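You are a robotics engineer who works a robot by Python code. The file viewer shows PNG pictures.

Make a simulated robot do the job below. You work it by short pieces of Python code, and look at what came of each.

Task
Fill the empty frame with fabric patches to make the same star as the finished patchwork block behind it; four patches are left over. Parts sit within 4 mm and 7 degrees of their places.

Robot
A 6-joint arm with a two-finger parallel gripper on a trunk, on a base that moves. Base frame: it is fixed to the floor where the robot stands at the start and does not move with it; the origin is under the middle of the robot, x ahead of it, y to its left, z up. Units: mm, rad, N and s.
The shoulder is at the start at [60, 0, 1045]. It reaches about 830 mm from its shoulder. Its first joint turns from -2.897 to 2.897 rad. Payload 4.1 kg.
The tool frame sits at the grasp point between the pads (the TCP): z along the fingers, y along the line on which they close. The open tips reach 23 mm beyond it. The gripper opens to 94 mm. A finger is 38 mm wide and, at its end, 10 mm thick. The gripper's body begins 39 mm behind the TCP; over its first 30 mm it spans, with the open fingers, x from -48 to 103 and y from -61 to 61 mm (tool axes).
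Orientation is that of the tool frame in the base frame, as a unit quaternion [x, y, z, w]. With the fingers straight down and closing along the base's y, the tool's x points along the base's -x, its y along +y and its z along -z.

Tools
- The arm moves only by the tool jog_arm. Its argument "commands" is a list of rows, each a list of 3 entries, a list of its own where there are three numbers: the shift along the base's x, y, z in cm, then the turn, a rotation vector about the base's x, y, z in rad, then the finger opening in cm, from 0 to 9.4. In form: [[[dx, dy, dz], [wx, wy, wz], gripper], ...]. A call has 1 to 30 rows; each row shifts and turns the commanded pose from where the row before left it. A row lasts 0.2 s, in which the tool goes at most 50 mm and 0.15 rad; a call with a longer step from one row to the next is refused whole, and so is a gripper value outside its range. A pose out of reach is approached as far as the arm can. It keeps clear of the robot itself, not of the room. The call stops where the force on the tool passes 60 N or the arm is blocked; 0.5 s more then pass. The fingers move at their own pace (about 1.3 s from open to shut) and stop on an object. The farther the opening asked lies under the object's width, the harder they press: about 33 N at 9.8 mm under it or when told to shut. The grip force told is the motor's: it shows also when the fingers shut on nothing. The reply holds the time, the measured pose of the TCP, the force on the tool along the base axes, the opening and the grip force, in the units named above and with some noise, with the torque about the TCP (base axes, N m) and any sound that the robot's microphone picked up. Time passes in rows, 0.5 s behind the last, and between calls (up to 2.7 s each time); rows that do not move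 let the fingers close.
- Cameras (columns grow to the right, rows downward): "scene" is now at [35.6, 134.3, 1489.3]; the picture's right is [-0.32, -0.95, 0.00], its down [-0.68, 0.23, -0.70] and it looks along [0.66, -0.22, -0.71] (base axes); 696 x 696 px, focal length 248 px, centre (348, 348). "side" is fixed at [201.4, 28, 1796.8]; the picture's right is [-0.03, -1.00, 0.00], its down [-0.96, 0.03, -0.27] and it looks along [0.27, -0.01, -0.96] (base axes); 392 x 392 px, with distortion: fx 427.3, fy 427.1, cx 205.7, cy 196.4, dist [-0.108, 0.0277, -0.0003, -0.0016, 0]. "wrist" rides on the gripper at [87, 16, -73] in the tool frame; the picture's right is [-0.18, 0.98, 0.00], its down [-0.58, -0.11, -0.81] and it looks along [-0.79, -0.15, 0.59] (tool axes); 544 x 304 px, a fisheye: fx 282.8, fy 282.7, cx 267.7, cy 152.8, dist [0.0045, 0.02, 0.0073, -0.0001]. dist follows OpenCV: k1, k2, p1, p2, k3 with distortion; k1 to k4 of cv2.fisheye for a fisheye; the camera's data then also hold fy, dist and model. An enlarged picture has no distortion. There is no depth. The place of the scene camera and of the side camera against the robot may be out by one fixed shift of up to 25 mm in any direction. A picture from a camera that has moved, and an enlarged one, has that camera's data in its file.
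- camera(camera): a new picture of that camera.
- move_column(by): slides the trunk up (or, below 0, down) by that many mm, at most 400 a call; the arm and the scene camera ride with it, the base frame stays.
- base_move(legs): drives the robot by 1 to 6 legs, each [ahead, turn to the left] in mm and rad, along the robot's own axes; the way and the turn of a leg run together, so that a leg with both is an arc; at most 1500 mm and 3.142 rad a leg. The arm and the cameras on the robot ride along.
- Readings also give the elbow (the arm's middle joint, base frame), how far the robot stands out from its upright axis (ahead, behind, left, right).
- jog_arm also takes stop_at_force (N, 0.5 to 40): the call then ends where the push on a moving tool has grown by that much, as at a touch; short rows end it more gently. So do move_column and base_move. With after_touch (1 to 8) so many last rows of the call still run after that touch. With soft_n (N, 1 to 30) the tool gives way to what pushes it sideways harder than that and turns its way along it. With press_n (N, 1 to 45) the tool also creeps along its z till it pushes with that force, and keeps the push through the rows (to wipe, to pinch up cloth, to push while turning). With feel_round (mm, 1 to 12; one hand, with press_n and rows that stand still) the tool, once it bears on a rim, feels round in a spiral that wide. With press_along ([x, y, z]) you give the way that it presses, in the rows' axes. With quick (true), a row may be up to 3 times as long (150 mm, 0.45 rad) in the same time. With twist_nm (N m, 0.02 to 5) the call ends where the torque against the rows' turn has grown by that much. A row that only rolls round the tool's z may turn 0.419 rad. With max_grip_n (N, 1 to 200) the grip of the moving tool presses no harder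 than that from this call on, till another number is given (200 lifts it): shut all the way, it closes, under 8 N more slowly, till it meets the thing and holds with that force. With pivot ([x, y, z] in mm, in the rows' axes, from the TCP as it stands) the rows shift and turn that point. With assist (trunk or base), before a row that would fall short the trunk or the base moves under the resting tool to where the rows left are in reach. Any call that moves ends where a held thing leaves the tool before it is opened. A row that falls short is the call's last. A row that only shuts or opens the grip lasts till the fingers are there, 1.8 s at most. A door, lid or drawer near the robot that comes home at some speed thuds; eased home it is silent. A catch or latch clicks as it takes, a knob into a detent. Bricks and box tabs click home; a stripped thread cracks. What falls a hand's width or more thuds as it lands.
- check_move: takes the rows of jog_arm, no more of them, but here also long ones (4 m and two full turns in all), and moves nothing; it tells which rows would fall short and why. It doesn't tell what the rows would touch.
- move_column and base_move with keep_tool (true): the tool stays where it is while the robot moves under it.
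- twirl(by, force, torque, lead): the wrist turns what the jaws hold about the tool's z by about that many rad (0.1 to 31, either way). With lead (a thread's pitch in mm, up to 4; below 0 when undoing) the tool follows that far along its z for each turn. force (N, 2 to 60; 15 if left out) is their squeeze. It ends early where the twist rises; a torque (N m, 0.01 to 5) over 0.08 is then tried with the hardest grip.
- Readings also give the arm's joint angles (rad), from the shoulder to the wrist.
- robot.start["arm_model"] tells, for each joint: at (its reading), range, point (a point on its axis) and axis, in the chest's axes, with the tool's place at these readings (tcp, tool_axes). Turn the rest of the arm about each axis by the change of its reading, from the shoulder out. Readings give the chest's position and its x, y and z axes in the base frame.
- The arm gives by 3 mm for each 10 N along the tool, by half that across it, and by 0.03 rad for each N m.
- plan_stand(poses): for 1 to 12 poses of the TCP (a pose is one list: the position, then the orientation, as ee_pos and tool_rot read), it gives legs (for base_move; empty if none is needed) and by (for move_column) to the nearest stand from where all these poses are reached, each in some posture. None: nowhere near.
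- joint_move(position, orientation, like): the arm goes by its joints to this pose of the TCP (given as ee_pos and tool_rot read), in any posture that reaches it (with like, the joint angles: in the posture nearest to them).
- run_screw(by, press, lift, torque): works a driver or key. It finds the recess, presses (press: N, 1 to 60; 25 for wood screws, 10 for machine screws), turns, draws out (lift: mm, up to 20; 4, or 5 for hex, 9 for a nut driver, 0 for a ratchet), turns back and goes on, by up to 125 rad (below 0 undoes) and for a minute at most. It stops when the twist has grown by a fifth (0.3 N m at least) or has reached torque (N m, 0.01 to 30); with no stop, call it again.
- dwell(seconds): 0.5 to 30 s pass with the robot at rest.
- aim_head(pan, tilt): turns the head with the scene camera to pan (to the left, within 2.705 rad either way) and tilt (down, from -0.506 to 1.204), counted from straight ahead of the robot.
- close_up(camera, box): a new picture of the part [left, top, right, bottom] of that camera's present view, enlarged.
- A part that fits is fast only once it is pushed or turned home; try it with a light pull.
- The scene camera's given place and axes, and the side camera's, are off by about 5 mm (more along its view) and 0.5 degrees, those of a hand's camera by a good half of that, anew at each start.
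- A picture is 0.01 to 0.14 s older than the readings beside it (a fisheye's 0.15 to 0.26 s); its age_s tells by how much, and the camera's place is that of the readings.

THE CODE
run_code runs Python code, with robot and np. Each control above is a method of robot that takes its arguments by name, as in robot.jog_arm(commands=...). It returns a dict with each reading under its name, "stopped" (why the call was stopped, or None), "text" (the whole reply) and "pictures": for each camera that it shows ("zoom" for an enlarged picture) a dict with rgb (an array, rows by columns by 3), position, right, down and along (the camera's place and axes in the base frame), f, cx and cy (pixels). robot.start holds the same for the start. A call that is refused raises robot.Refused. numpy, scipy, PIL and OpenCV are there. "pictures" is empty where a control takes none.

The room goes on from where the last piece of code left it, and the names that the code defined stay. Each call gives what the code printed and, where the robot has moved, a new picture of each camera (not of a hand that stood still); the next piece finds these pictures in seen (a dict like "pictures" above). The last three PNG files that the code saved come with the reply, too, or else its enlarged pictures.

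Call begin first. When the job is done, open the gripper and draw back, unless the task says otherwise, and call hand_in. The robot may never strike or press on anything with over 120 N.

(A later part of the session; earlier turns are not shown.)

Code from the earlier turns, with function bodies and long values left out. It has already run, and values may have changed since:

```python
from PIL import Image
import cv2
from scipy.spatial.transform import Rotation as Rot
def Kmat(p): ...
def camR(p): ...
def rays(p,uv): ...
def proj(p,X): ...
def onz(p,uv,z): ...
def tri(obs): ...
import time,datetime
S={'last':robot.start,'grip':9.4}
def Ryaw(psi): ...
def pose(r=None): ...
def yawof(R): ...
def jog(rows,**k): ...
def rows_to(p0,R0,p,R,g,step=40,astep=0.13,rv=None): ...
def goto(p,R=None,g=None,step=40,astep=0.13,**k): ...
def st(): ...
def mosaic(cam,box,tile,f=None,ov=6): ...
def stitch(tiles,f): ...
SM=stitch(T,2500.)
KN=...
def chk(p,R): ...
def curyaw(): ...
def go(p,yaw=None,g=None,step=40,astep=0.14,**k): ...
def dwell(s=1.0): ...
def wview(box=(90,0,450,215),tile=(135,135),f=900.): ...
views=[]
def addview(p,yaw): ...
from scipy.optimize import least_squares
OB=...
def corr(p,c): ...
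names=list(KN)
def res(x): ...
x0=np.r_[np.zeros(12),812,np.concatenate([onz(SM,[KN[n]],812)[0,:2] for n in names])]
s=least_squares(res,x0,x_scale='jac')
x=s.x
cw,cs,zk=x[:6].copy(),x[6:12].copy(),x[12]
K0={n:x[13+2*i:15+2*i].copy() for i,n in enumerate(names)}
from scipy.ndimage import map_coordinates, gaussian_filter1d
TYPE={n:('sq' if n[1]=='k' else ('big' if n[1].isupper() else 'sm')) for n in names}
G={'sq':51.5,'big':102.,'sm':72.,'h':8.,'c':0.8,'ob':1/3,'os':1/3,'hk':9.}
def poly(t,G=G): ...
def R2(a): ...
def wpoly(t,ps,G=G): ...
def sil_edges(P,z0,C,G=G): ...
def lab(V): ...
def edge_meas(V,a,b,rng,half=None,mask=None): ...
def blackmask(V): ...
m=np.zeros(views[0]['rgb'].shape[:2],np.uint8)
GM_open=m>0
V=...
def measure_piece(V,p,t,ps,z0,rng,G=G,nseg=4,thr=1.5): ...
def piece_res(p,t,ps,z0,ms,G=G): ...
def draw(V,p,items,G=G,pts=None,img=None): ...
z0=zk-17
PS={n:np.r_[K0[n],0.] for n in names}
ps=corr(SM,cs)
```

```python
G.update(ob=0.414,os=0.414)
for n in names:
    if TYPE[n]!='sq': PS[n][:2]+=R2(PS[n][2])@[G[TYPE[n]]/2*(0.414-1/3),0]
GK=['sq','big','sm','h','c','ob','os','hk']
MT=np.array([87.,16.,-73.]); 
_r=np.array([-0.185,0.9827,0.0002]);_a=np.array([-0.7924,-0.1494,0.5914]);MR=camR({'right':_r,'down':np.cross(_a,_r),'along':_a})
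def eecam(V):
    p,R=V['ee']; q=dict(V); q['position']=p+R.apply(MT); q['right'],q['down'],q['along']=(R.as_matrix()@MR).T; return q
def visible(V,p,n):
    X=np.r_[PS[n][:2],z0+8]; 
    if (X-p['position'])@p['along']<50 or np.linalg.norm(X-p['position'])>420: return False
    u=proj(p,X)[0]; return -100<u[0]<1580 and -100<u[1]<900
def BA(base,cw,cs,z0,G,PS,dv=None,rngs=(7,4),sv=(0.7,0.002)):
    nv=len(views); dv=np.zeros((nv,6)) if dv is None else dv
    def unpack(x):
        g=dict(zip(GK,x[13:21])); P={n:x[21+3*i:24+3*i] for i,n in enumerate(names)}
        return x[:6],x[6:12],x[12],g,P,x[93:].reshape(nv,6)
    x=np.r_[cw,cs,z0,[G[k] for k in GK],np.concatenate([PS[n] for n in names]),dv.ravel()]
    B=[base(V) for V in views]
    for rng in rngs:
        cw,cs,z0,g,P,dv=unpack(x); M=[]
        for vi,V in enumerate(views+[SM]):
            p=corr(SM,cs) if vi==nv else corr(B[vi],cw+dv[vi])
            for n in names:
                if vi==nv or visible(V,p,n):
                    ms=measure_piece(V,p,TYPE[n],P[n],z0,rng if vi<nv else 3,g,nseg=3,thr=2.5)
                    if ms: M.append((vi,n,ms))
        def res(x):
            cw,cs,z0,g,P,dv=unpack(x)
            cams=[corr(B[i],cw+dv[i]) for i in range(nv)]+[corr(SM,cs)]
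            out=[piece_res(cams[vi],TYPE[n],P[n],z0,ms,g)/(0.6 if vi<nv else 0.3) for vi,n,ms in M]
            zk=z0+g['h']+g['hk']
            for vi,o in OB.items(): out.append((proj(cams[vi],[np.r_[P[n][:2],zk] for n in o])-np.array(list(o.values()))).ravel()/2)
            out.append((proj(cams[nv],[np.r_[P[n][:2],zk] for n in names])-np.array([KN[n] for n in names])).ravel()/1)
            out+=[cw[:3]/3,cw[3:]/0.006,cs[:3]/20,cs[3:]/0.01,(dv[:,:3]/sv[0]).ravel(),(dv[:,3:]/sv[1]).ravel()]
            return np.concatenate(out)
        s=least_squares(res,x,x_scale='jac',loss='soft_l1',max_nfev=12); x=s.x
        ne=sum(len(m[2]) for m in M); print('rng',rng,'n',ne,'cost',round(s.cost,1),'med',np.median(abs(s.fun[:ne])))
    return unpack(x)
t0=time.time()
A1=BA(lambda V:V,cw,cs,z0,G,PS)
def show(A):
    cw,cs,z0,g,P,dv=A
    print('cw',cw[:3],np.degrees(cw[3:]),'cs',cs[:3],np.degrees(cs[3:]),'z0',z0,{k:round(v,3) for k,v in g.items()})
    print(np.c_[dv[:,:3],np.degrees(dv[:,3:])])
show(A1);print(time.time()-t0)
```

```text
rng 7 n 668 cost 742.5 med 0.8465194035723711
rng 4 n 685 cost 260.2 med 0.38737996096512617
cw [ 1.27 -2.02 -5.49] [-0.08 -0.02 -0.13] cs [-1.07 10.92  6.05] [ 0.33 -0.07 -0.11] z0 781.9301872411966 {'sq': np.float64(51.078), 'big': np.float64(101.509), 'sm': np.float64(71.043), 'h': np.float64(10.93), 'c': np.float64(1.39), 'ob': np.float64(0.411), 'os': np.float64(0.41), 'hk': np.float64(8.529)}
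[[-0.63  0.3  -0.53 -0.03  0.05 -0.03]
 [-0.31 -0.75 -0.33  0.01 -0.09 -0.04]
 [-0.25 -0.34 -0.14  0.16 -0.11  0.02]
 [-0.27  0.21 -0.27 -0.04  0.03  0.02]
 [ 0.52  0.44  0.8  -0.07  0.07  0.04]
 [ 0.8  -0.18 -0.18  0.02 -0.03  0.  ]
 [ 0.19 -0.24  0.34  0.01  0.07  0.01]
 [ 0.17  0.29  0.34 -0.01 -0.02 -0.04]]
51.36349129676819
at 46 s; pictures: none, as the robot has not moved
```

```python
A2=BA(eecam,A1[0],A1[1],A1[2],A1[3],A1[4],rngs=(10,4))
show(A2)
for n in names: print(n,A1[4][n][:2],round(np.degrees(A1[4][n][2]),2),A2[4][n][:2]-A1[4][n][:2])
```

```text
rng 10 n 680 cost 630.7 med 0.4251568235820724
rng 4 n 692 cost 271.7 med 0.3834074415260123
cw [ 1.48 -2.15 -7.11] [-0.06  0.04 -0.13] cs [-2.63 10.07  4.38] [ 0.29  0.01 -0.05] z0 782.4851262707862 {'sq': np.float64(51.111), 'big': np.float64(101.611), 'sm': np.float64(71.123), 'h': np.float64(11.09), 'c': np.float64(1.517), 'ob': np.float64(0.411), 'os': np.float64(0.41), 'hk': np.float64(8.422)}
[[-0.13  0.3   0.11 -0.02 -0.03 -0.03]
 [-0.77 -0.03  0.47 -0.01  0.05 -0.07]
 [ 0.24  1.54 -0.2   0.03 -0.14  0.06]
 [ 0.12 -0.75 -0.07 -0.07  0.05  0.02]
 [ 0.6  -0.96  0.07  0.04  0.04 -0.  ]
 [ 0.06  0.05 -0.4   0.07 -0.03  0.01]
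 [-0.29  0.05  0.36 -0.06  0.06  0.11]
 [ 0.13  0.   -0.53  0.   -0.05 -0.1 ]]
Ly1 [730.62 217.39] -6.65 [ 0.22 -0.  ]
Lk1 [665.18 218.02] 3.54 [0.22 0.08]
Lb_s [604.49 217.99] -2.17 [0.17 0.19]
Lg_s [543.83 217.88] -0.24 [0.16 0.27]
Ly2 [483.15 217.83] -1.15 [0.1  0.37]
Lk2 [422.8  217.78] -0.03 [0.09 0.47]
Ly3 [361.97 217.75] 0.56 [0.04 0.54]
LW1 [687.4  323.07] 1.33 [0.31 0.1 ]
LB [607.51 323.06] 1.63 [0.29 0.22]
LW2 [527.16 322.94] 3.45 [0.22 0.37]
LY [447.08 322.94] 1.44 [0.2  0.51]
LG [367. 323.] -0.13 [0.17 0.59]
Rp1 [ 720.21 -135.22] -1.75 [-0.09 -0.28]
Ry [ 665.08 -138.25] -2.87 [-0.13 -0.22]
Rk1 [ 604.62 -138.26] 1.19 [-0.14 -0.14]
Rp2 [ 543.87 -138.12] -2.17 [-0.19 -0.05]
Rp3 [ 483.24 -138.14] -1.86 [-0.25  0.03]
Rp4 [ 422.69 -138.13] 0.83 [-0.33  0.08]
Rk2 [ 351.89 -145.18] 4.34 [-0.42  0.15]
RB [ 710.67 -243.33] -3.06 [-0.18 -0.41]
RW1 [ 607.47 -243.06] 3.94 [-0.24 -0.24]
RK1 [ 527.33 -243.34] 3.47 [-0.33 -0.21]
RK2 [ 447.23 -243.25] -0.01 [-0.43 -0.11]
RW2 [ 366.92 -243.35] 3.41 [-0.5  -0.01]
at 46 s; pictures: none, as the robot has not moved
```

```python
cw,cs,z0,G_,PS,dv=A1; G.update({k:float(v) for k,v in G_.items()})
PS={n:PS[n].copy() for n in PS}
cams=[corr(views[i],cw+dv[i]) for i in range(len(views))]+[corr(SM,cs)]
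print(onz(cams[-1],[(695,488),(1187,474),(1213,957),(696,974)],797))
def frame_edges(F,C):
    cx,cy,th,wi,wo,zf,zt=F; out=[]
    for kind,w in (('in',wi),('out',wo)):
        P=np.array([[1,-1],[1,1],[-1,1],[-1,-1]])*w/2@R2(th).T+[cx,cy]
        for i in range(4):
            a,b=P[i],P[(i+1)%4]; e=(b-a)/w; n=np.array([e[1],-e[0]]); dn=(C[:2]-a)@n
            z=(zt if dn>0 else zf) if kind=='in' else (z0 if dn>0 else zt)
            out.append((np.r_[a,z],np.r_[b,z]))
    return out
F=np.array([467,40,0,211,243,786,797.])
AV=views+[SM]
def fitframe(F,rngs):
    for rng in rngs:
        M=[]
        for vi,(V,p) in enumerate(zip(AV,cams)):
            for i,(a,b) in enumerate(frame_edges(F,p['position'])):
                ts=np.linspace(0.08,0.92,11); X=a+ts[:,None]*(b-a); uv=proj(p,X); dep=(X-p['position'])@p['along']
                for j in range(10):
                    if min(dep[j],dep[j+1])<40 or np.linalg.norm(uv[j+1]-uv[j])<8: continue
                    m=edge_meas(V,uv[j],uv[j+1],rng,mask=V['mask'])
                    if m is not None and m[1]>(4 if i<4 else 2.5): M.append((vi,i,m[0],X[j],ts[j],ts[j+1]))
        def res(F):
            E=[frame_edges(F,p['position']) for p in cams]; o=[]
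            for vi,i,q,_,t0,t1 in M:
                a,b=E[vi][i]; u=proj(cams[vi],[a+t0*(b-a),a+t1*(b-a)]); d=u[1]-u[0]; o.append(((q-u[0])[0]*d[1]-(q-u[0])[1]*d[0])/np.linalg.norm(d))
            return np.array(o)
        s=least_squares(res,F,loss='soft_l1',f_scale=0.5,x_scale='jac'); F=s.x; print(F,np.degrees(F[2]),len(M),np.median(abs(s.fun)))
    for vi in range(len(cams)):
        print(vi,[(i,round(float(np.median([r for r,m in zip(s.fun,M) if m[0]==vi and m[1]==i])),1)) for i in range(8) if any(m[0]==vi and m[1]==i for m in M)])
    return F
F=fitframe(F,(20,10,5,3))
def drawF(V,p):
    im=V['rgb'].copy()
    for a,b in frame_edges(F,p['position']):
        X=a+np.linspace(0,1,30)[:,None]*(b-a); X=X[(X-p['position'])@p['along']>40]
        if len(X)>1: cv2.polylines(im,[(proj(p,X)*16).astype(np.int32)],False,(0,255,255),1,cv2.LINE_AA,4)
    return im
Image.fromarray(drawF(views[4],cams[4])).save('a.png');Image.fromarray(drawF(views[1],cams[1])).save('b.png')
```

```text
[[570.79 143.72 797.  ]
 [570.95 -64.29 797.  ]
 [364.52 -64.21 797.  ]
 [363.74 142.69 797.  ]]
[467.56  39.75  -0.   208.52 240.2  793.22 800.76] -0.023774740454758927 226 0.5100002364322718
[467.53  39.75  -0.   208.45 240.21 793.3  800.69] -0.02062621400547618 221 0.5049854228155
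[467.51  39.76  -0.   208.5  240.19 793.29 800.71] -0.018001592227321568 222 0.47722404767159876
[467.52  39.75  -0.   208.46 240.19 793.3  800.69] -0.013766518671650298 220 0.4449395262343981
0 [(0, -0.1), (3, -0.0)]
1 [(3, 0.7), (7, 0.4)]
2 [(0, 0.1), (3, -0.2), (4, 0.0), (6, -0.1), (7, 0.4)]
3 [(2, 0.0), (3, -0.2), (6, -0.7), (7, -0.4)]
4 [(0, -0.2), (1, -0.9), (3, 0.5), (4, 0.1), (5, -1.1), (7, 0.5)]
5 [(0, -0.6), (1, 1.0), (4, -0.8), (5, 0.5)]
6 [(0, -1.2), (1, 0.1), (4, -0.9), (5, 1.3)]
7 [(1, 0.4), (2, -0.9), (5, 1.1), (6, -1.3)]
8 [(0, -0.2), (1, 0.0), (2, -0.7), (3, -0.0), (4, -0.7), (5, -0.7), (6, -0.1), (7, -0.6)]
at 46 s; pictures: a.png, b.png
```

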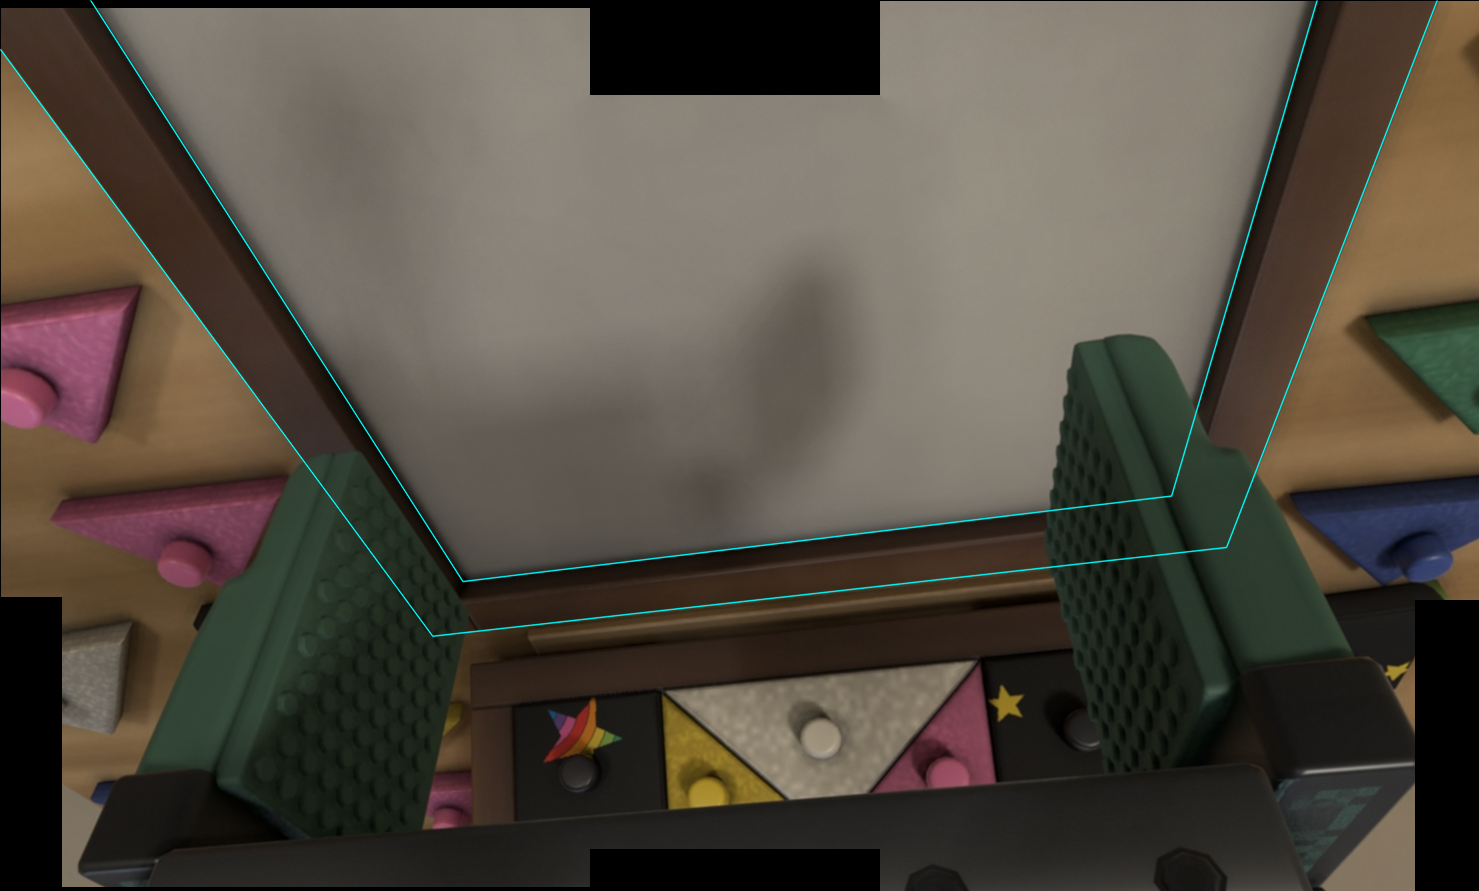

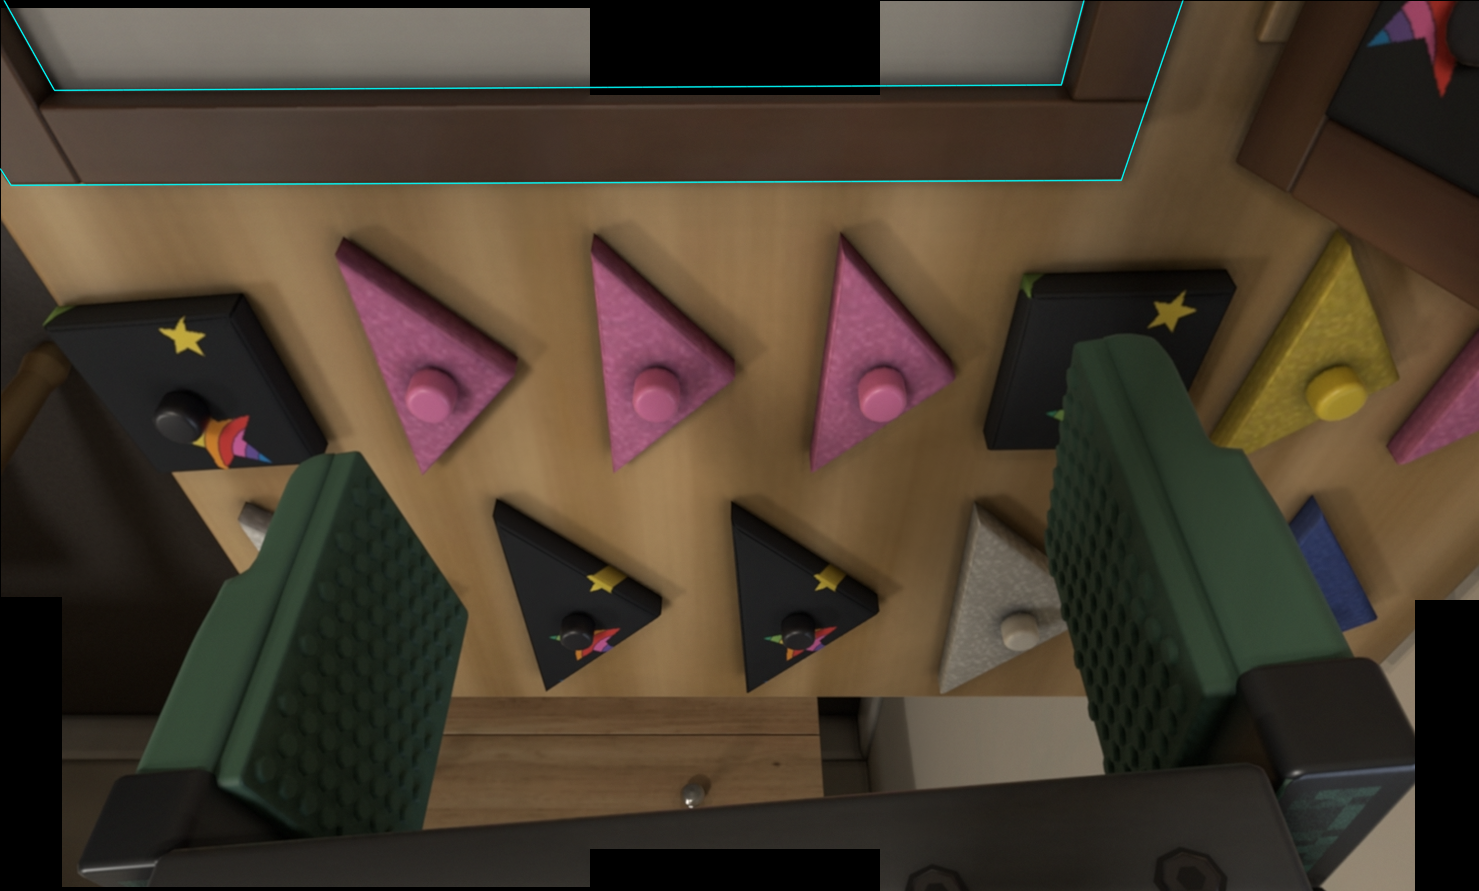

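```python
go([450,200,1000],-45,g=1.4)
go([450,-60,1050],0)
go([420,-280,1080],45); dwell(1.5); st()
def sclose(X,half,cam='scene'):
    p=robot.camera(camera=cam)['pictures'][cam]; u=proj(p,X)[0]; n=p['rgb'].shape[0]
    l=int(np.clip(u[0]-half,0,n-2*half)); t=int(np.clip(u[1]-half,0,n-2*half))
    z=robot.close_up(camera=cam,box=[l,t,l+2*half,t+2*half])['pictures']['zoom']; z['ee']=pose(); return z
def grid(z,plane):
    im=z['rgb'].copy(); p,R=z['ee']
    for zz in (23,0,-39,-69,-100,-140,-177):
        for s in range(-100,121,20):
            X=p+R.apply([s,0,zz] if plane=='x' else [0,s,zz]); u=proj(z,X)[0]
            cv2.circle(im,(int(u[0]),int(u[1])),3 if s==0 else 2,(255,0,0) if s==0 else (0,255,255),-1)
    return im
g1=sclose(pose()[0]+[0,0,90],65); Image.fromarray(grid(g1,'x')).save('a.png')
go([420,-280,1080],-45); dwell(1.5); st()
g2=sclose(pose()[0]+[0,0,90],65); Image.fromarray(grid(g2,'y')).save('b.png')
go([420,-280,1080],135); dwell(1.5); st()
g3=sclose(pose()[0]+[0,0,90],65); Image.fromarray(grid(g3,'y')).save('c.png')
```

```text
t 52.7 p [ 422.3 -277.4 1084.4] yaw 44.67 z [0.004, -0.0, -1.0] F [0.6, -0.2, 0.1] w 14.0 gf 0.1 q [0.654, 0.295, 0.0, 1.595, 0.003, 1.246, -1.438]
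t 57.0 p [ 420.2 -282.  1078. ] yaw -45.03 z [0.0, 0.0, -1.0] F [-0.3, -0.7, -0.5] w 14.0 gf 0.1 q [0.663, 0.302, 0.0, 1.604, 0.0, 1.234, 0.122]
t 63.5 p [ 419.8 -278.1 1079.6] yaw 134.82 z [0.002, -0.001, -1.0] F [-0.3, -0.4, -0.3] w 14.0 gf 0.0 q [0.658, 0.293, 0.0, 1.613, -0.002, 1.234, -3.011]
at 64 s; pictures: scene, wrist, side, a.png, b.png, c.png
```

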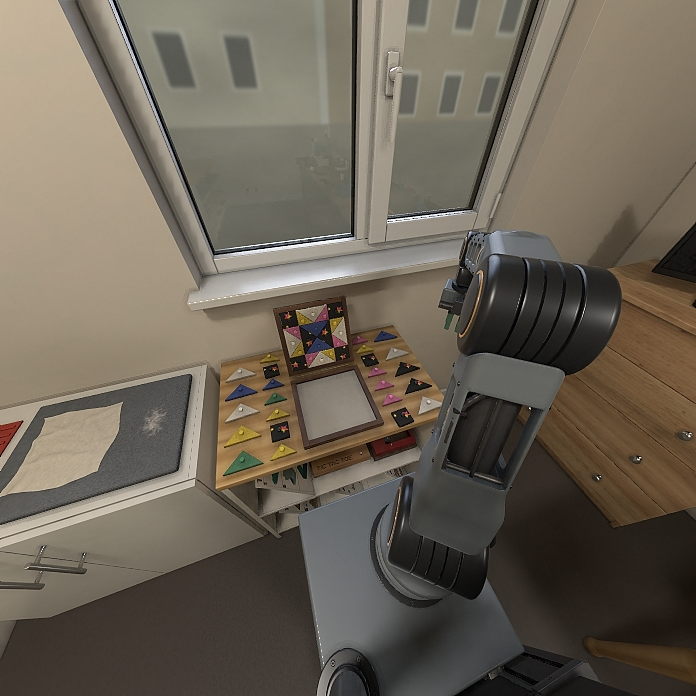

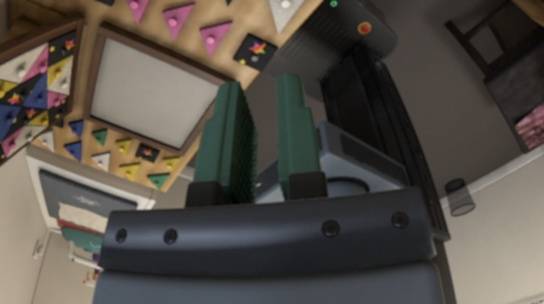

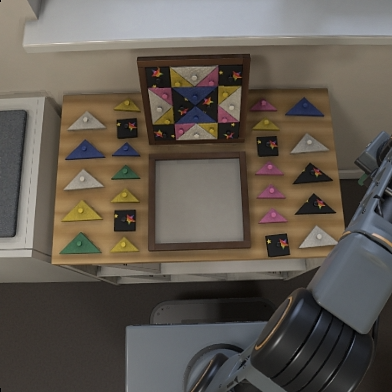

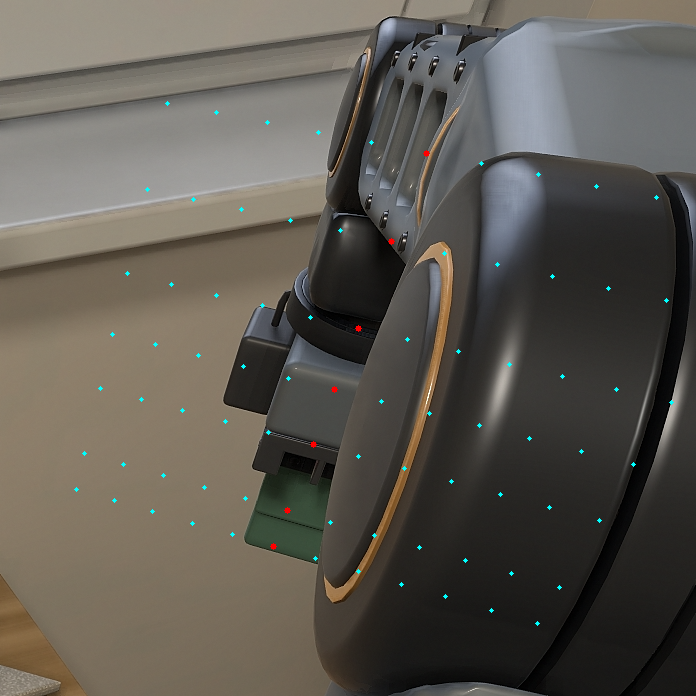

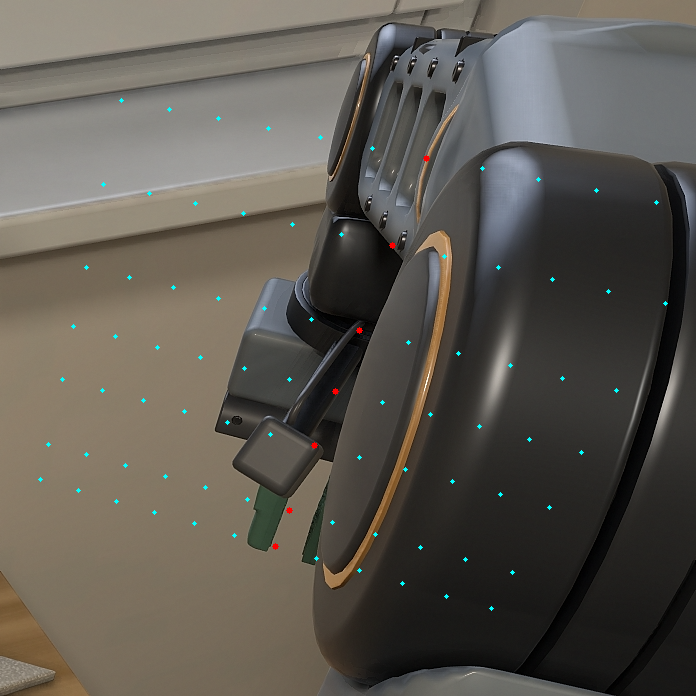

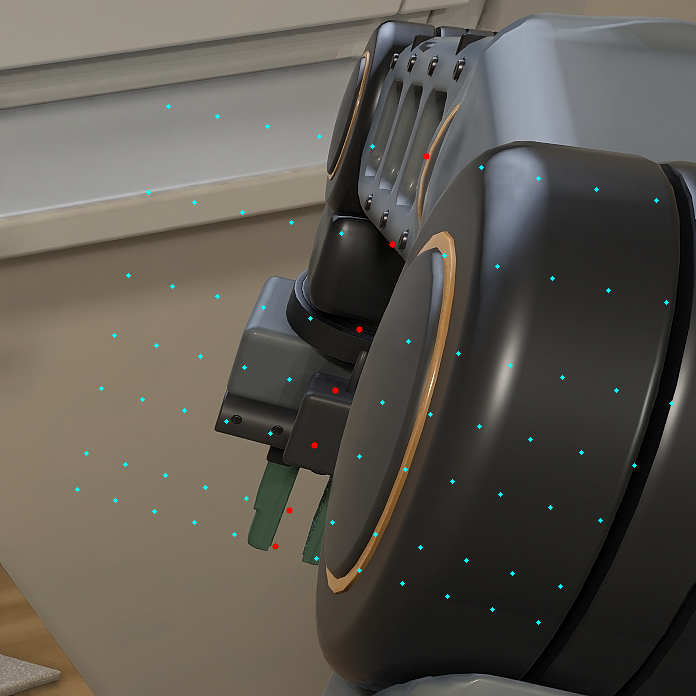

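```python
go([330,-430,1065],0); dwell(1.5); st()
SC=stitch(mosaic('scene',[175,225,535,560],(118,118)),1400.); SC['mask']=blackmask(SC)
cc=np.zeros(6)
for rng in (25,12,5,3):
    p=corr(SC,cc); M=[(n,measure_piece(SC,p,TYPE[n],PS[n],z0,rng,G,nseg=2,thr=2.5)) for n in names]; M=[m for m in M if m[1]]
    s=least_squares(lambda c:np.concatenate([piece_res(corr(SC,c),TYPE[n],PS[n],z0,ms) for n,ms in M]),cc,loss='soft_l1',f_scale=0.5,x_scale='jac'); cc=s.x
    print(cc[:3],np.degrees(cc[3:]),np.median(abs(s.fun)),len(s.fun))
SCc=corr(SC,cc)
Image.fromarray(draw(SC,SCc,[(TYPE[n],PS[n],z0) for n in names])).save('a.png')
S2=corr(stitch(mosaic('side',[0,0,392,330],(135,135)),1250.),cs)
Image.fromarray(S2['rgb']).save('b.png')
print(SC['rgb'].shape,S2['rgb'].shape)
```

```text
t 68.9 p [ 330.7 -430.8 1064.4] yaw 0.69 z [-0.002, 0.002, -1.0] F [-0.4, -0.1, 0.0] w 14.0 gf 0.0 q [1.011, 0.48, 0.0, 1.386, 0.002, 1.276, -1.023]
[ 1.68 12.44  9.29] [ 0.7  -0.37 -0.11] 0.195448894033819 112
[ 1.73 12.24  9.28] [ 0.69 -0.37 -0.11] 0.20937627385023536 119
[ 1.72 11.98  9.37] [ 0.67 -0.37 -0.11] 0.16830745629308852 123
[ 1.71 11.98  9.37] [ 0.67 -0.37 -0.11] 0.1663283792167326 124
(1893, 2034, 3) (1008, 1198, 3)
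at 69 s; pictures: scene, wrist, side, b.png
```

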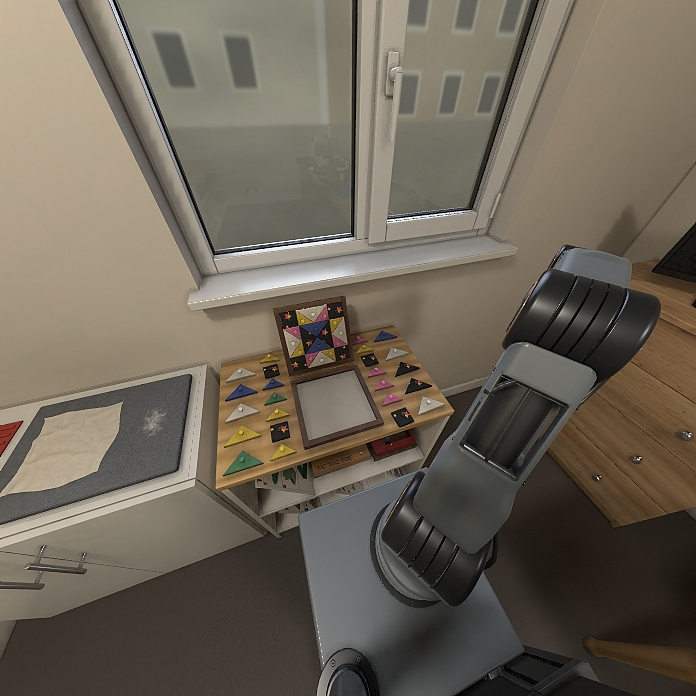

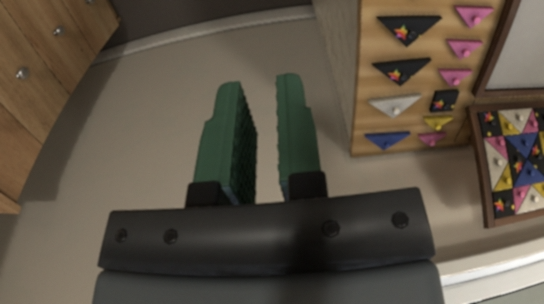

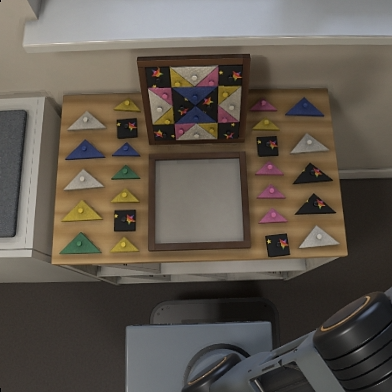

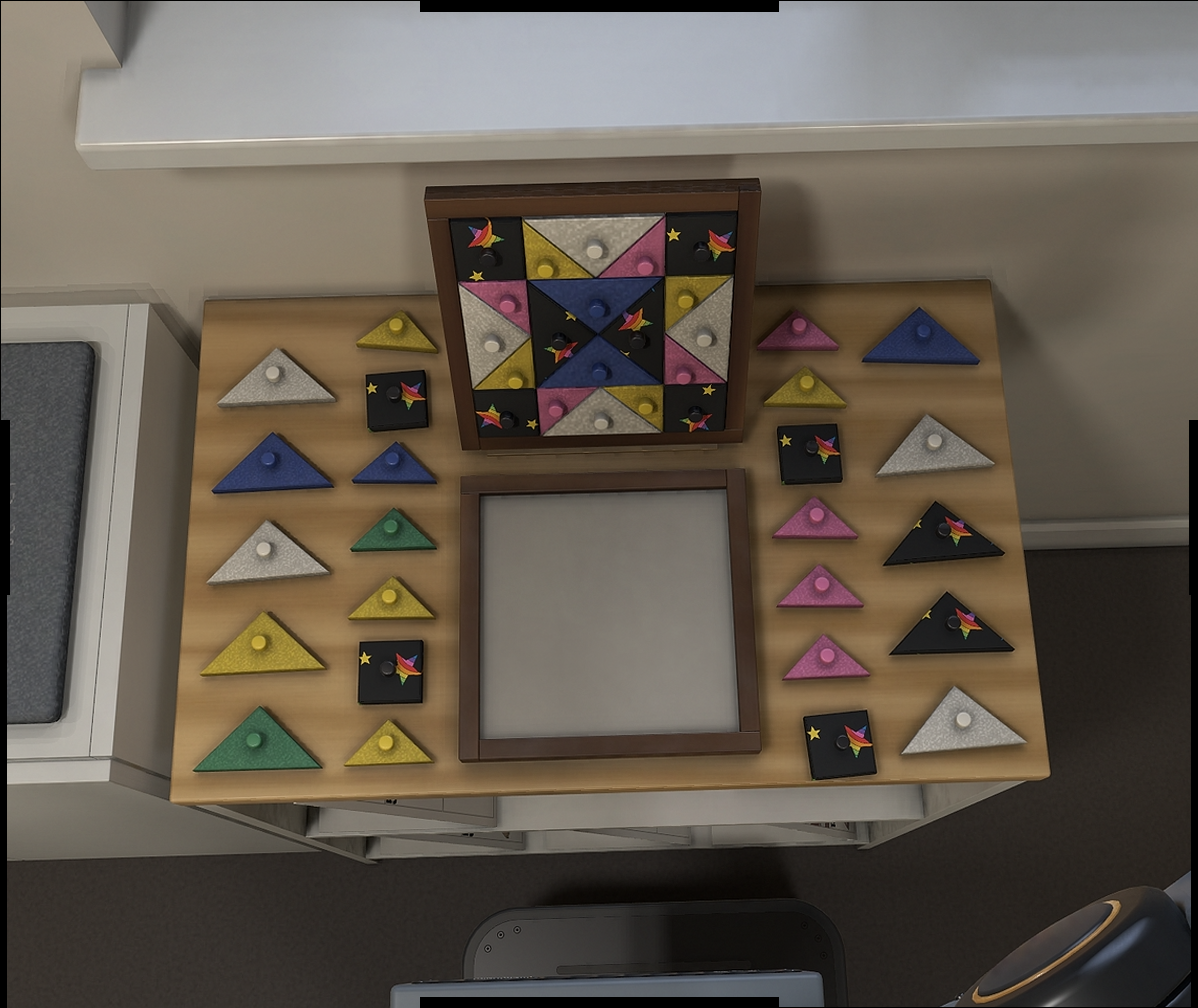

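View /workdir/runs/start0/a.png

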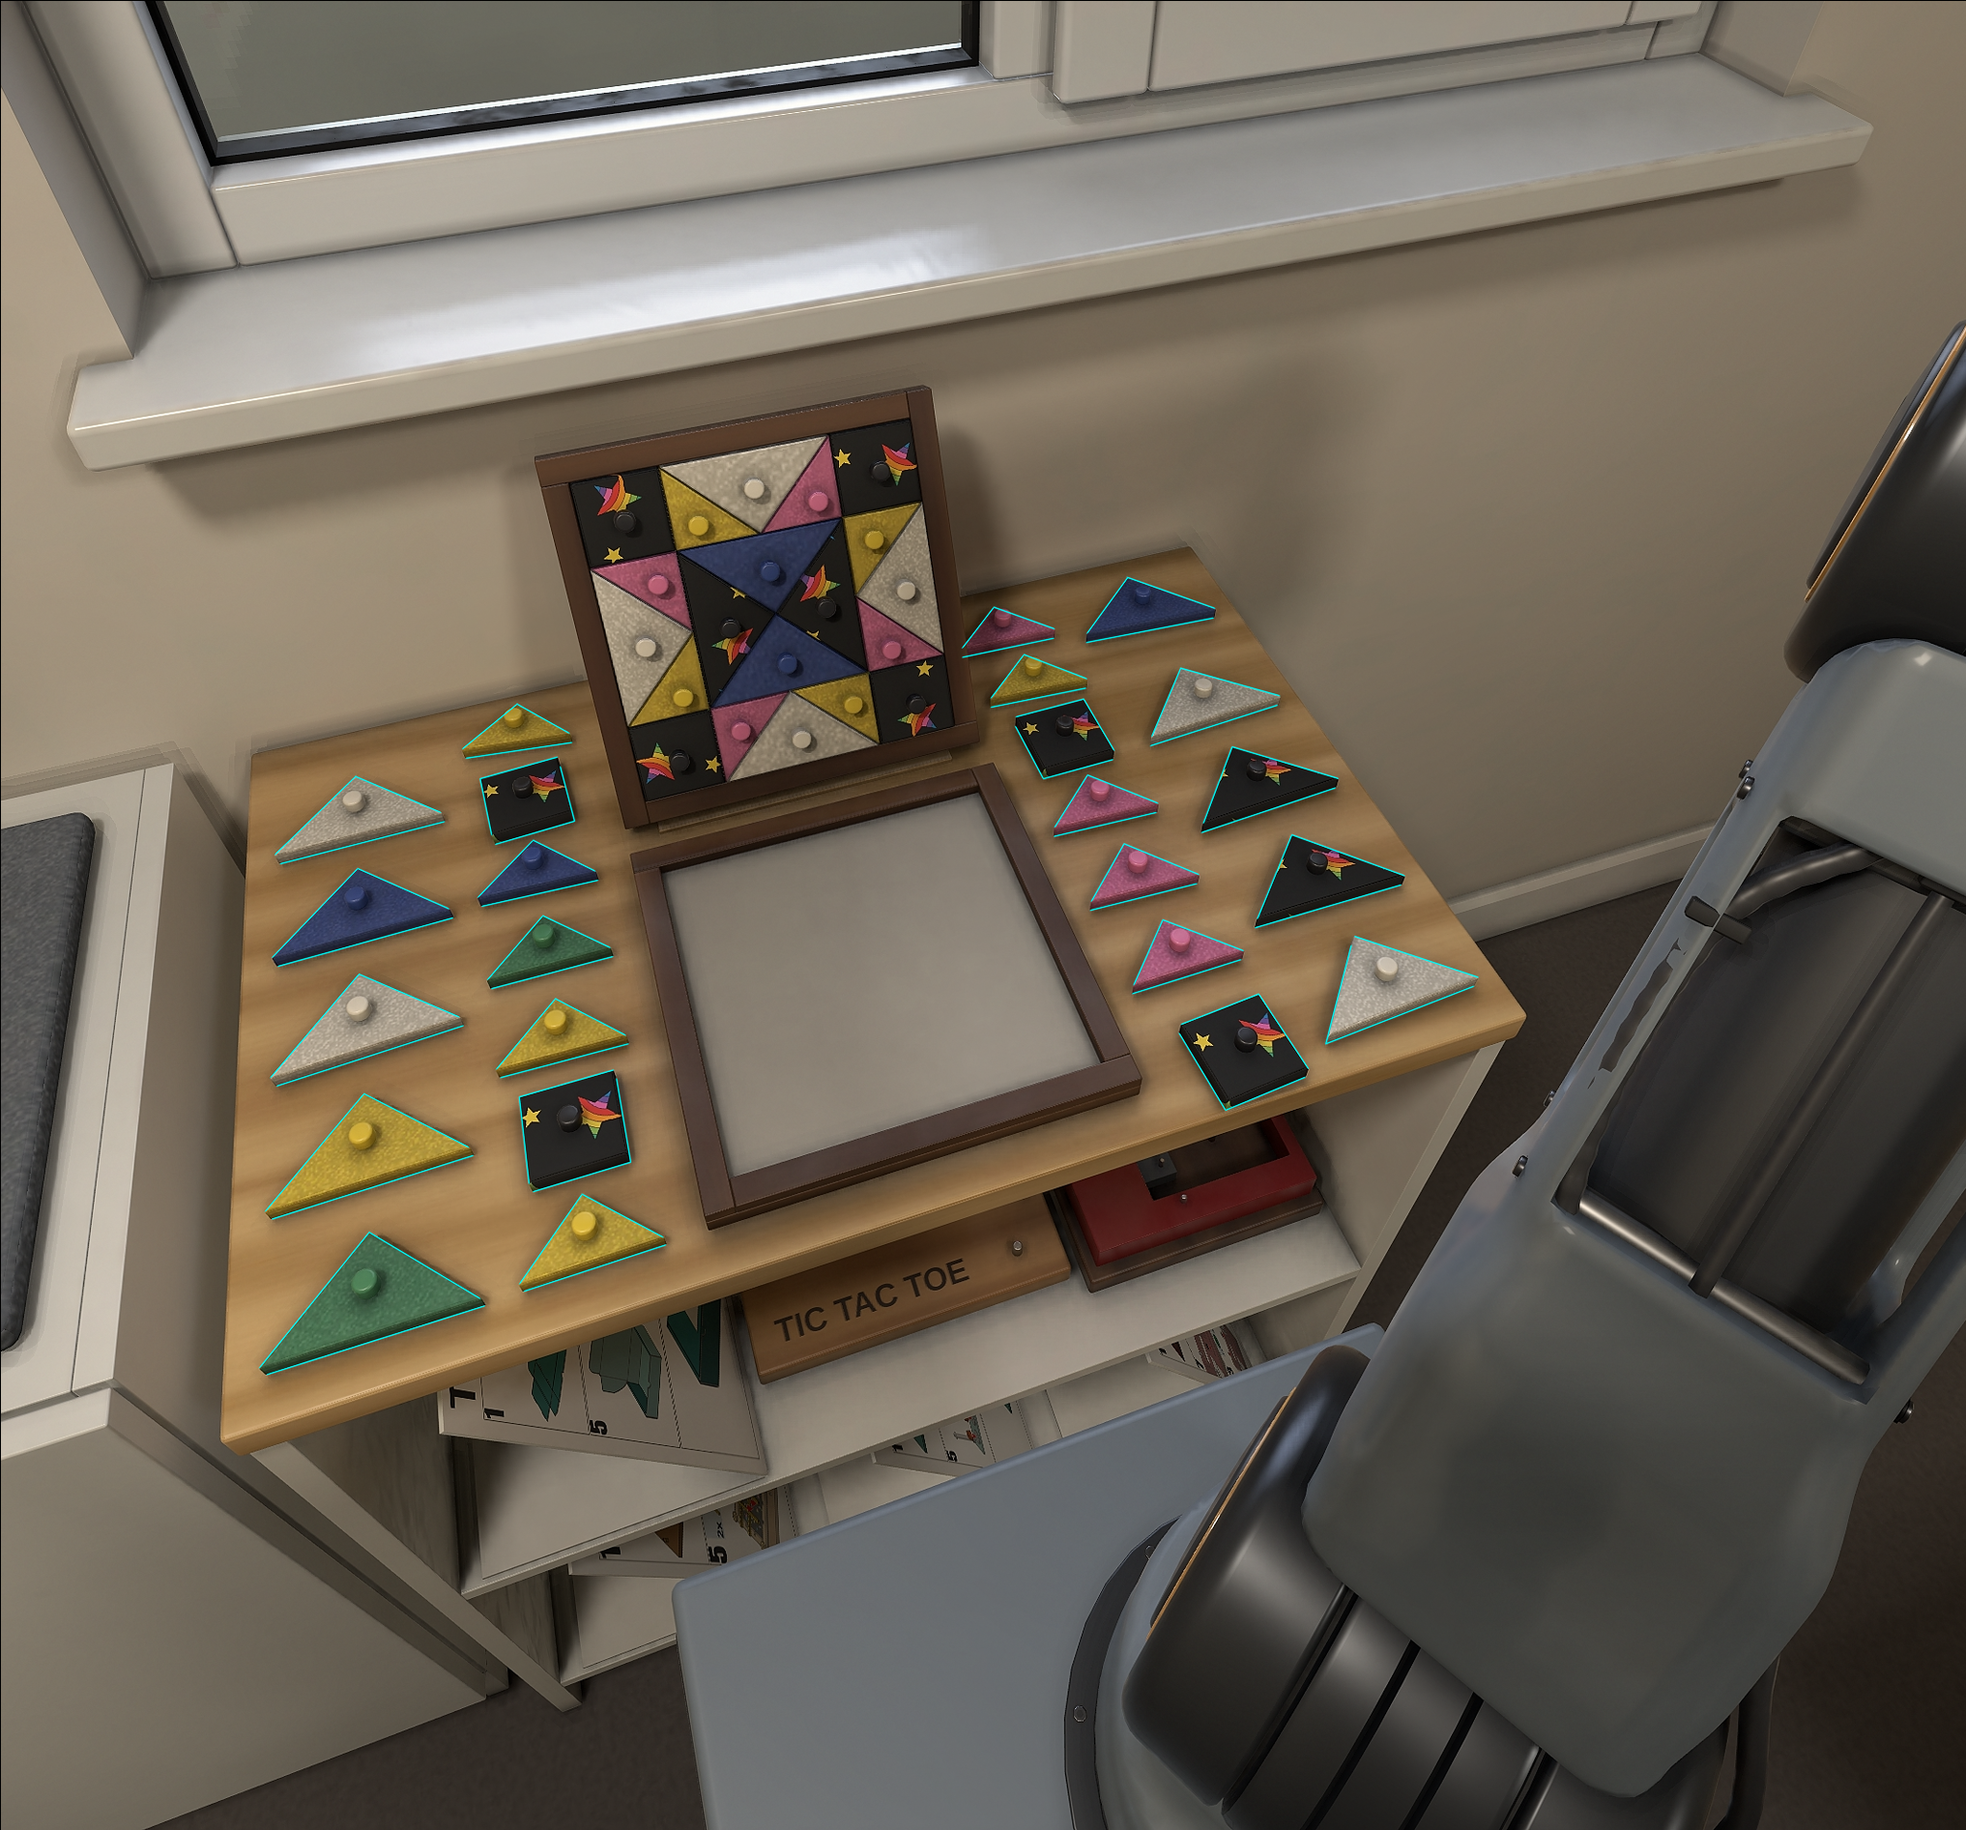

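```python
k=2034/1988
for nm,a_,b_ in [('sill top',(77,145),(72,435)),('sill bot',(92,168),(90,474)),('wall',(122,66),(134,360)),('blk TL front',(425,199),(541,469)),('blk TR front',(761,191),(942,396)),('blk TL back',(427,187),(543,461)),('blk BL',(463,449),(633,837)),('blk BR',(743,442),(989,746)),('tab FL',(170,797),(223,1452)),('tab FR',(1050,772),(1543,1026)),('tab BL',(204,300),(256,762)),('leg floor',(370,864),(572,1730)),('cab',(147,304),(174,772)),('plate',(391,988),(680,1604))]:
    print(nm,tri([(S2,a_),(SCc,np.array(b_)*k)]))
for zz in (100,200,300,400): print(zz,onz(S2,[(520,906),(780,899),(464,960),(845,960)],zz).tolist())
print(onz(S2,[(370,864),(868,849)],0))
print(onz(S2,[(92,168),(600,155),(1190,141)],1050))
```

```text
sill top (array([ 717.22,  376.84, 1078.79]), [0.6, 0.6])
sill bot (array([ 716.09,  377.22, 1055.6 ]), [0.1, 0.1])
wall (array([ 774.61,  350.76, 1083.12]), [0.1, 0.1])
blk TL front (array([ 717.94,  159.77, 1007.22]), [0.1, 0.1])
blk TR front (array([ 717.61,  -81.3 , 1006.52]), [0.4, 0.4])
blk TL back (array([ 729.25,  158.41, 1004.83]), [0.4, 0.4])
blk BL (array([615.84, 159.25, 792.19]), [0.0, 0.0])
blk BR (array([613.42, -79.89, 797.33]), [0.9, 0.9])
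tab FL (array([327.59, 396.  , 774.6 ]), [0.1, 0.1])
tab FR (array([ 326.24, -316.7 ,  775.22]), [0.7, 0.7])
tab BL (array([772.3 , 394.08, 780.15]), [0.8, 0.8])
leg floor (array([330.12, 392.7 , -16.92]), [0.5, 0.5])
cab (array([758.22, 436.99, 800.48]), [0.5, 0.5])
plate (array([176.66, 194.79, 880.05]), [0.2, 0.2])
100 [[261.16189524028096, 170.35183703316375, 100.0], [260.080031890923, -171.41279432259677, 100.0], [195.12796462994595, 243.40143862510098, 100.0], [180.62797320802045, -250.9067522015264, 100.0]]
200 [[257.0966946106143, 161.9986704352229, 200.0], [256.0789210898172, -159.5197471591116, 200.0], [194.9746289271456, 230.72079717070602, 200.0], [181.33362026391742, -234.3044650632258, 200.0]]
300 [[253.03149398094757, 153.6455038372821, 300.0], [252.0778102887113, -147.62669999562644, 300.0], [194.82129322434525, 218.04015571631106, 300.0], [182.03926731981443, -217.70217792492525, 300.0]]
400 [[248.96629335128085, 145.29233723934126, 400.0], [248.07669948760548, -135.73365283214133, 400.0], [194.6679575215449, 205.35951426191616, 400.0], [182.7449143757114, -201.09989078662466, 400.0]]
[[ 328.73  388.81    0.  ]
 [ 328.88 -311.4     0.  ]]
[[ 720.07  379.73 1050.  ]
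 [ 720.02   33.53 1050.  ]
 [ 719.09 -371.04 1050.  ]]
at 69 s; pictures: none, as the robot has not moved
```

```python
go([430,-100,1000],0,g=1.4)
go([467,40,860],0); dwell(1.0); st()
def step(d,w=(0,0,0),n=1,wait=3):
    rows=[[[d[0]/10/n,d[1]/10/n,d[2]/10/n],[w[0]/n,w[1]/n,w[2]/n],S['grip']]]*n+[[[0,0,0],[0,0,0],S['grip']]]*wait
    return jog(rows)
def camp():
    w=robot.camera(camera='wrist')['pictures']['wrist']; return w
for ax in range(3):
    pa=pose()[0]; ca=camp()['position']; c=0
    for sgn in [1,1,1,1,1,1,-1,-1,-1,-1,-1,-1]:
        d=np.zeros(3); d[ax]=0.7*sgn; c+=d[ax]; step(d)
        print(ax,round(c,1),pose()[0]-pa,camp()['position']-ca,S['last']['tool_rot'])
```

```text
t 74.0 p [463.3  41.  857.9] yaw 0.23 z [-0.002, 0.004, -1.0] F [0.0, -0.2, -0.8] w 14.0 gf 0.1 q [-0.099, 0.532, 0.0, 2.023, 0.007, 0.588, 0.091]
0 0.7 [2.5 0.  0.2] [0.8 0.5 1. ] [-0.002, 1.0, 0.002, -0.001]
0 1.4 [2.9 0.8 1.7] [1.8 1.  0.2] [-0.002, 1.0, 0.002, -0.001]
0 2.1 [ 4.1 -0.1 -0.4] [ 3.4 -0.5  0.9] [-0.002, 1.0, 0.002, -0.001]
0 2.8 [ 4.  -0.1 -0.4] [ 3.4 -0.5  0.9] [-0.002, 1.0, 0.002, -0.001]
0 3.5 [ 5.5 -0.2 -0.6] [ 4.5 -1.   0.7] [-0.002, 1.0, 0.002, -0.001]
0 4.2 [ 5.5 -0.1 -0.6] [ 4.5 -1.   0.6] [-0.002, 1.0, 0.002, -0.001]
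0 3.5 [ 5.5 -0.1 -0.6] [ 4.5 -0.9  0.6] [-0.002, 1.0, 0.002, -0.001]
0 2.8 [ 5.5 -0.1 -0.7] [ 4.5 -0.9  0.6] [-0.002, 1.0, 0.002, -0.001]
0 2.1 [ 4.1  0.3 -0.6] [ 2.8 -1.7  0.4] [-0.002, 1.0, 0.002, -0.001]
0 1.4 [2.2 0.2 1.9] [ 3.6 -0.8  1.7] [-0.002, 1.0, 0.002, -0.001]
0 0.7 [2.8 0.3 1.4] [ 1.8 -0.2  0.8] [-0.002, 1.0, 0.002, -0.001]
0 -0.0 [2.8 0.3 1.3] [ 1.8 -0.2  0.8] [-0.002, 1.0, 0.002, -0.001]
1 0.7 [-1.1 -1.3 -2. ] [-0.9  0.7 -0.5] [-0.002, 1.0, 0.002, -0.001]
1 1.4 [-0.3  0.9 -1.1] [-1.2  2.3 -1. ] [-0.002, 1.0, 0.002, -0.001]
1 2.1 [-0.3  0.9 -1.1] [-1.2  2.3 -1. ] [-0.002, 1.0, 0.002, -0.001]
1 2.8 [0.3 3.1 0.4] [-0.8  2.9 -0.6] [-0.002, 1.0, 0.002, -0.001]
1 3.5 [-1.7  2.4 -1. ] [-1.1  1.4 -0.4] [-0.002, 1.0, 0.002, -0.001]
1 4.2 [-1.6  3.9 -1.5] [-0.9  3.  -0.8] [-0.002, 1.0, 0.002, -0.001]
1 3.5 [-0.6  1.3 -1.1] [-0.7  2.9 -1.6] [-0.002, 1.0, 0.002, -0.001]
1 2.8 [-0.6  1.3 -1.1] [-0.7  2.9 -1.6] [-0.002, 1.0, 0.002, -0.001]
1 2.1 [-0.1  0.8 -1.5] [-0.7  1.4  0. ] [-0.002, 1.0, 0.002, -0.001]
1 1.4 [-0.5  0.  -0.6] [-0.3  1.6 -1.3] [-0.002, 1.0, 0.002, -0.001]
1 0.7 [-0.5  0.  -0.6] [-0.2  1.6 -1.3] [-0.002, 1.0, 0.002, -0.001]
1 -0.0 [-0.8 -1.  -0.3] [-0.7 -0.7 -1. ] [-0.002, 1.0, 0.002, -0.001]
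2 0.7 [ 0.6  1.4 -0.2] [0.3 0.5 0. ] [-0.002, 1.0, 0.002, -0.001]
2 1.4 [0.8 0.  1.3] [0.7 0.9 1.9] [-0.002, 1.0, 0.002, -0.001]
2 2.1 [0.8 0.  1.2] [0.7 0.9 1.8] [-0.002, 1.0, 0.002, -0.001]
2 2.8 [-0.4 -0.7  2.2] [ 0.3 -0.9  4.3] [-0.002, 1.0, 0.002, -0.001]
2 3.5 [ 1.2 -0.1  3.1] [ 0.  -0.5  4.4] [-0.002, 1.0, 0.002, -0.001]
2 4.2 [ 1.2 -0.1  3. ] [ 0.  -0.5  4.3] [-0.002, 1.0, 0.002, -0.001]
2 3.5 [ 1.2 -0.1  3. ] [ 0.  -0.5  4.3] [-0.002, 1.0, 0.002, -0.001]
2 2.8 [1.1 1.2 1.8] [0.4 0.2 3.6] [-0.002, 1.0, 0.002, -0.001]
2 2.1 [-0.8 -0.7  1.4] [1.2 0.2 3.7] [-0.002, 1.0, 0.002, -0.001]
2 1.4 [-0.7 -0.7  1.5] [1.2 0.2 3.8] [-0.002, 1.0, 0.002, -0.001]
2 0.7 [ 0.4  0.  -1.3] [-0.4 -0.7  1.8] [-0.002, 1.0, 0.002, -0.001]
2 -0.0 [ 0.4  0.  -1.3] [-0.4 -0.7  1.8] [-0.002, 1.0, 0.002, -0.001]
at 106 s; pictures: scene, wrist, side
```

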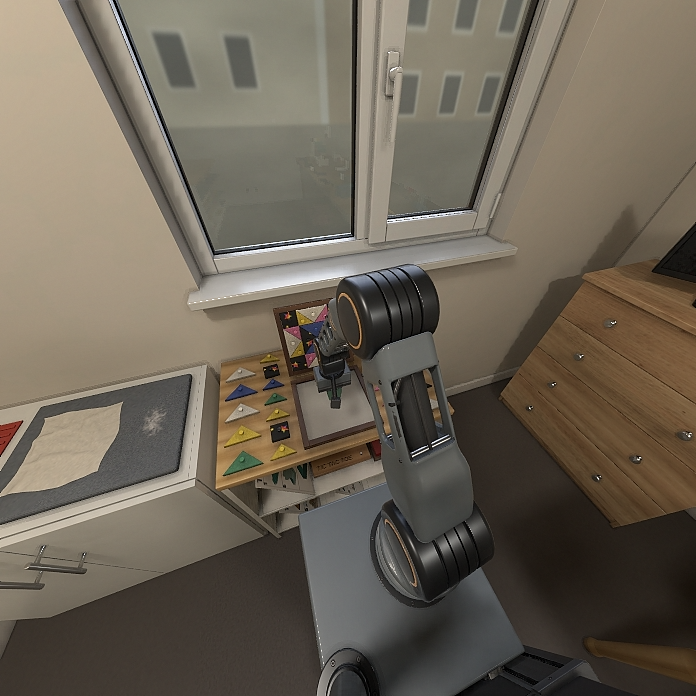

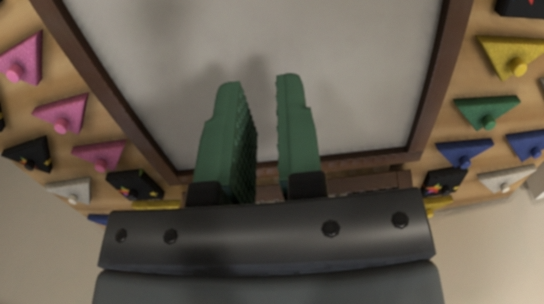

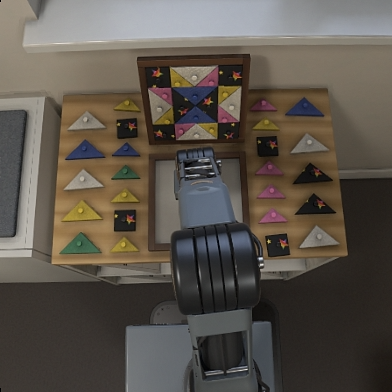

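```python
# hand camera in the tool frame (calibrated)
TC={'position':MT.copy(),'right':MR[:,0],'down':MR[:,1],'along':MR[:,2]}
TC=corr(TC,cw); print(TC['position'],camR(TC).T)
def box3(x0,x1,y0,y1,z0_,z1): return np.array([[x,y,z] for x in (x0,x1) for y in (y0,y1) for z in (z0_,z1)],float)
def gripmask(V,w,mg=1.5):
    p=dict(TC,f=V['f'],cx=V['cx'],cy=V['cy']); m=np.zeros(V['rgb'].shape[:2],np.uint8); B=[]
    for s in (1,-1):
        B+=[box3(-19-mg,19+mg,s*(w/2-mg-0.5),s*(w/2+10+mg),-39,23+mg),box3(-19-mg,19+mg,s*(w/2),s*(w/2+14+mg),-39,8),box3(-21-mg,21+mg,s*(w/2),s*(w/2+16+mg),-39,-22)]
    B.append(box3(-28,28+mg,-46-mg,46+mg,-60,-39+mg))
    for b in B: cv2.fillConvexPoly(m,cv2.convexHull(proj(p,b).astype(np.int32)),1)
    return m>0
V=wview(); m=gripmask(V,14); im=V['rgb'].copy()
cs_,_=cv2.findContours(m.astype(np.uint8),cv2.RETR_LIST,cv2.CHAIN_APPROX_NONE); cv2.drawContours(im,cs_,-1,(255,0,0),1); Image.fromarray(im).save('a.png')
im=views[0]['rgb'].copy(); cs_,_=cv2.findContours(gripmask(views[0],94).astype(np.uint8),cv2.RETR_LIST,cv2.CHAIN_APPROX_NONE); cv2.drawContours(im,cs_,-1,(255,0,0),1); Image.fromarray(im).save('b.png')
```

```text
[ 92.28  18.28 -74.62] [[-0.18  0.98  0.  ]
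 [-0.58 -0.11 -0.81]
 [-0.79 -0.15  0.59]]
at 106 s; pictures: a.png, b.png
```

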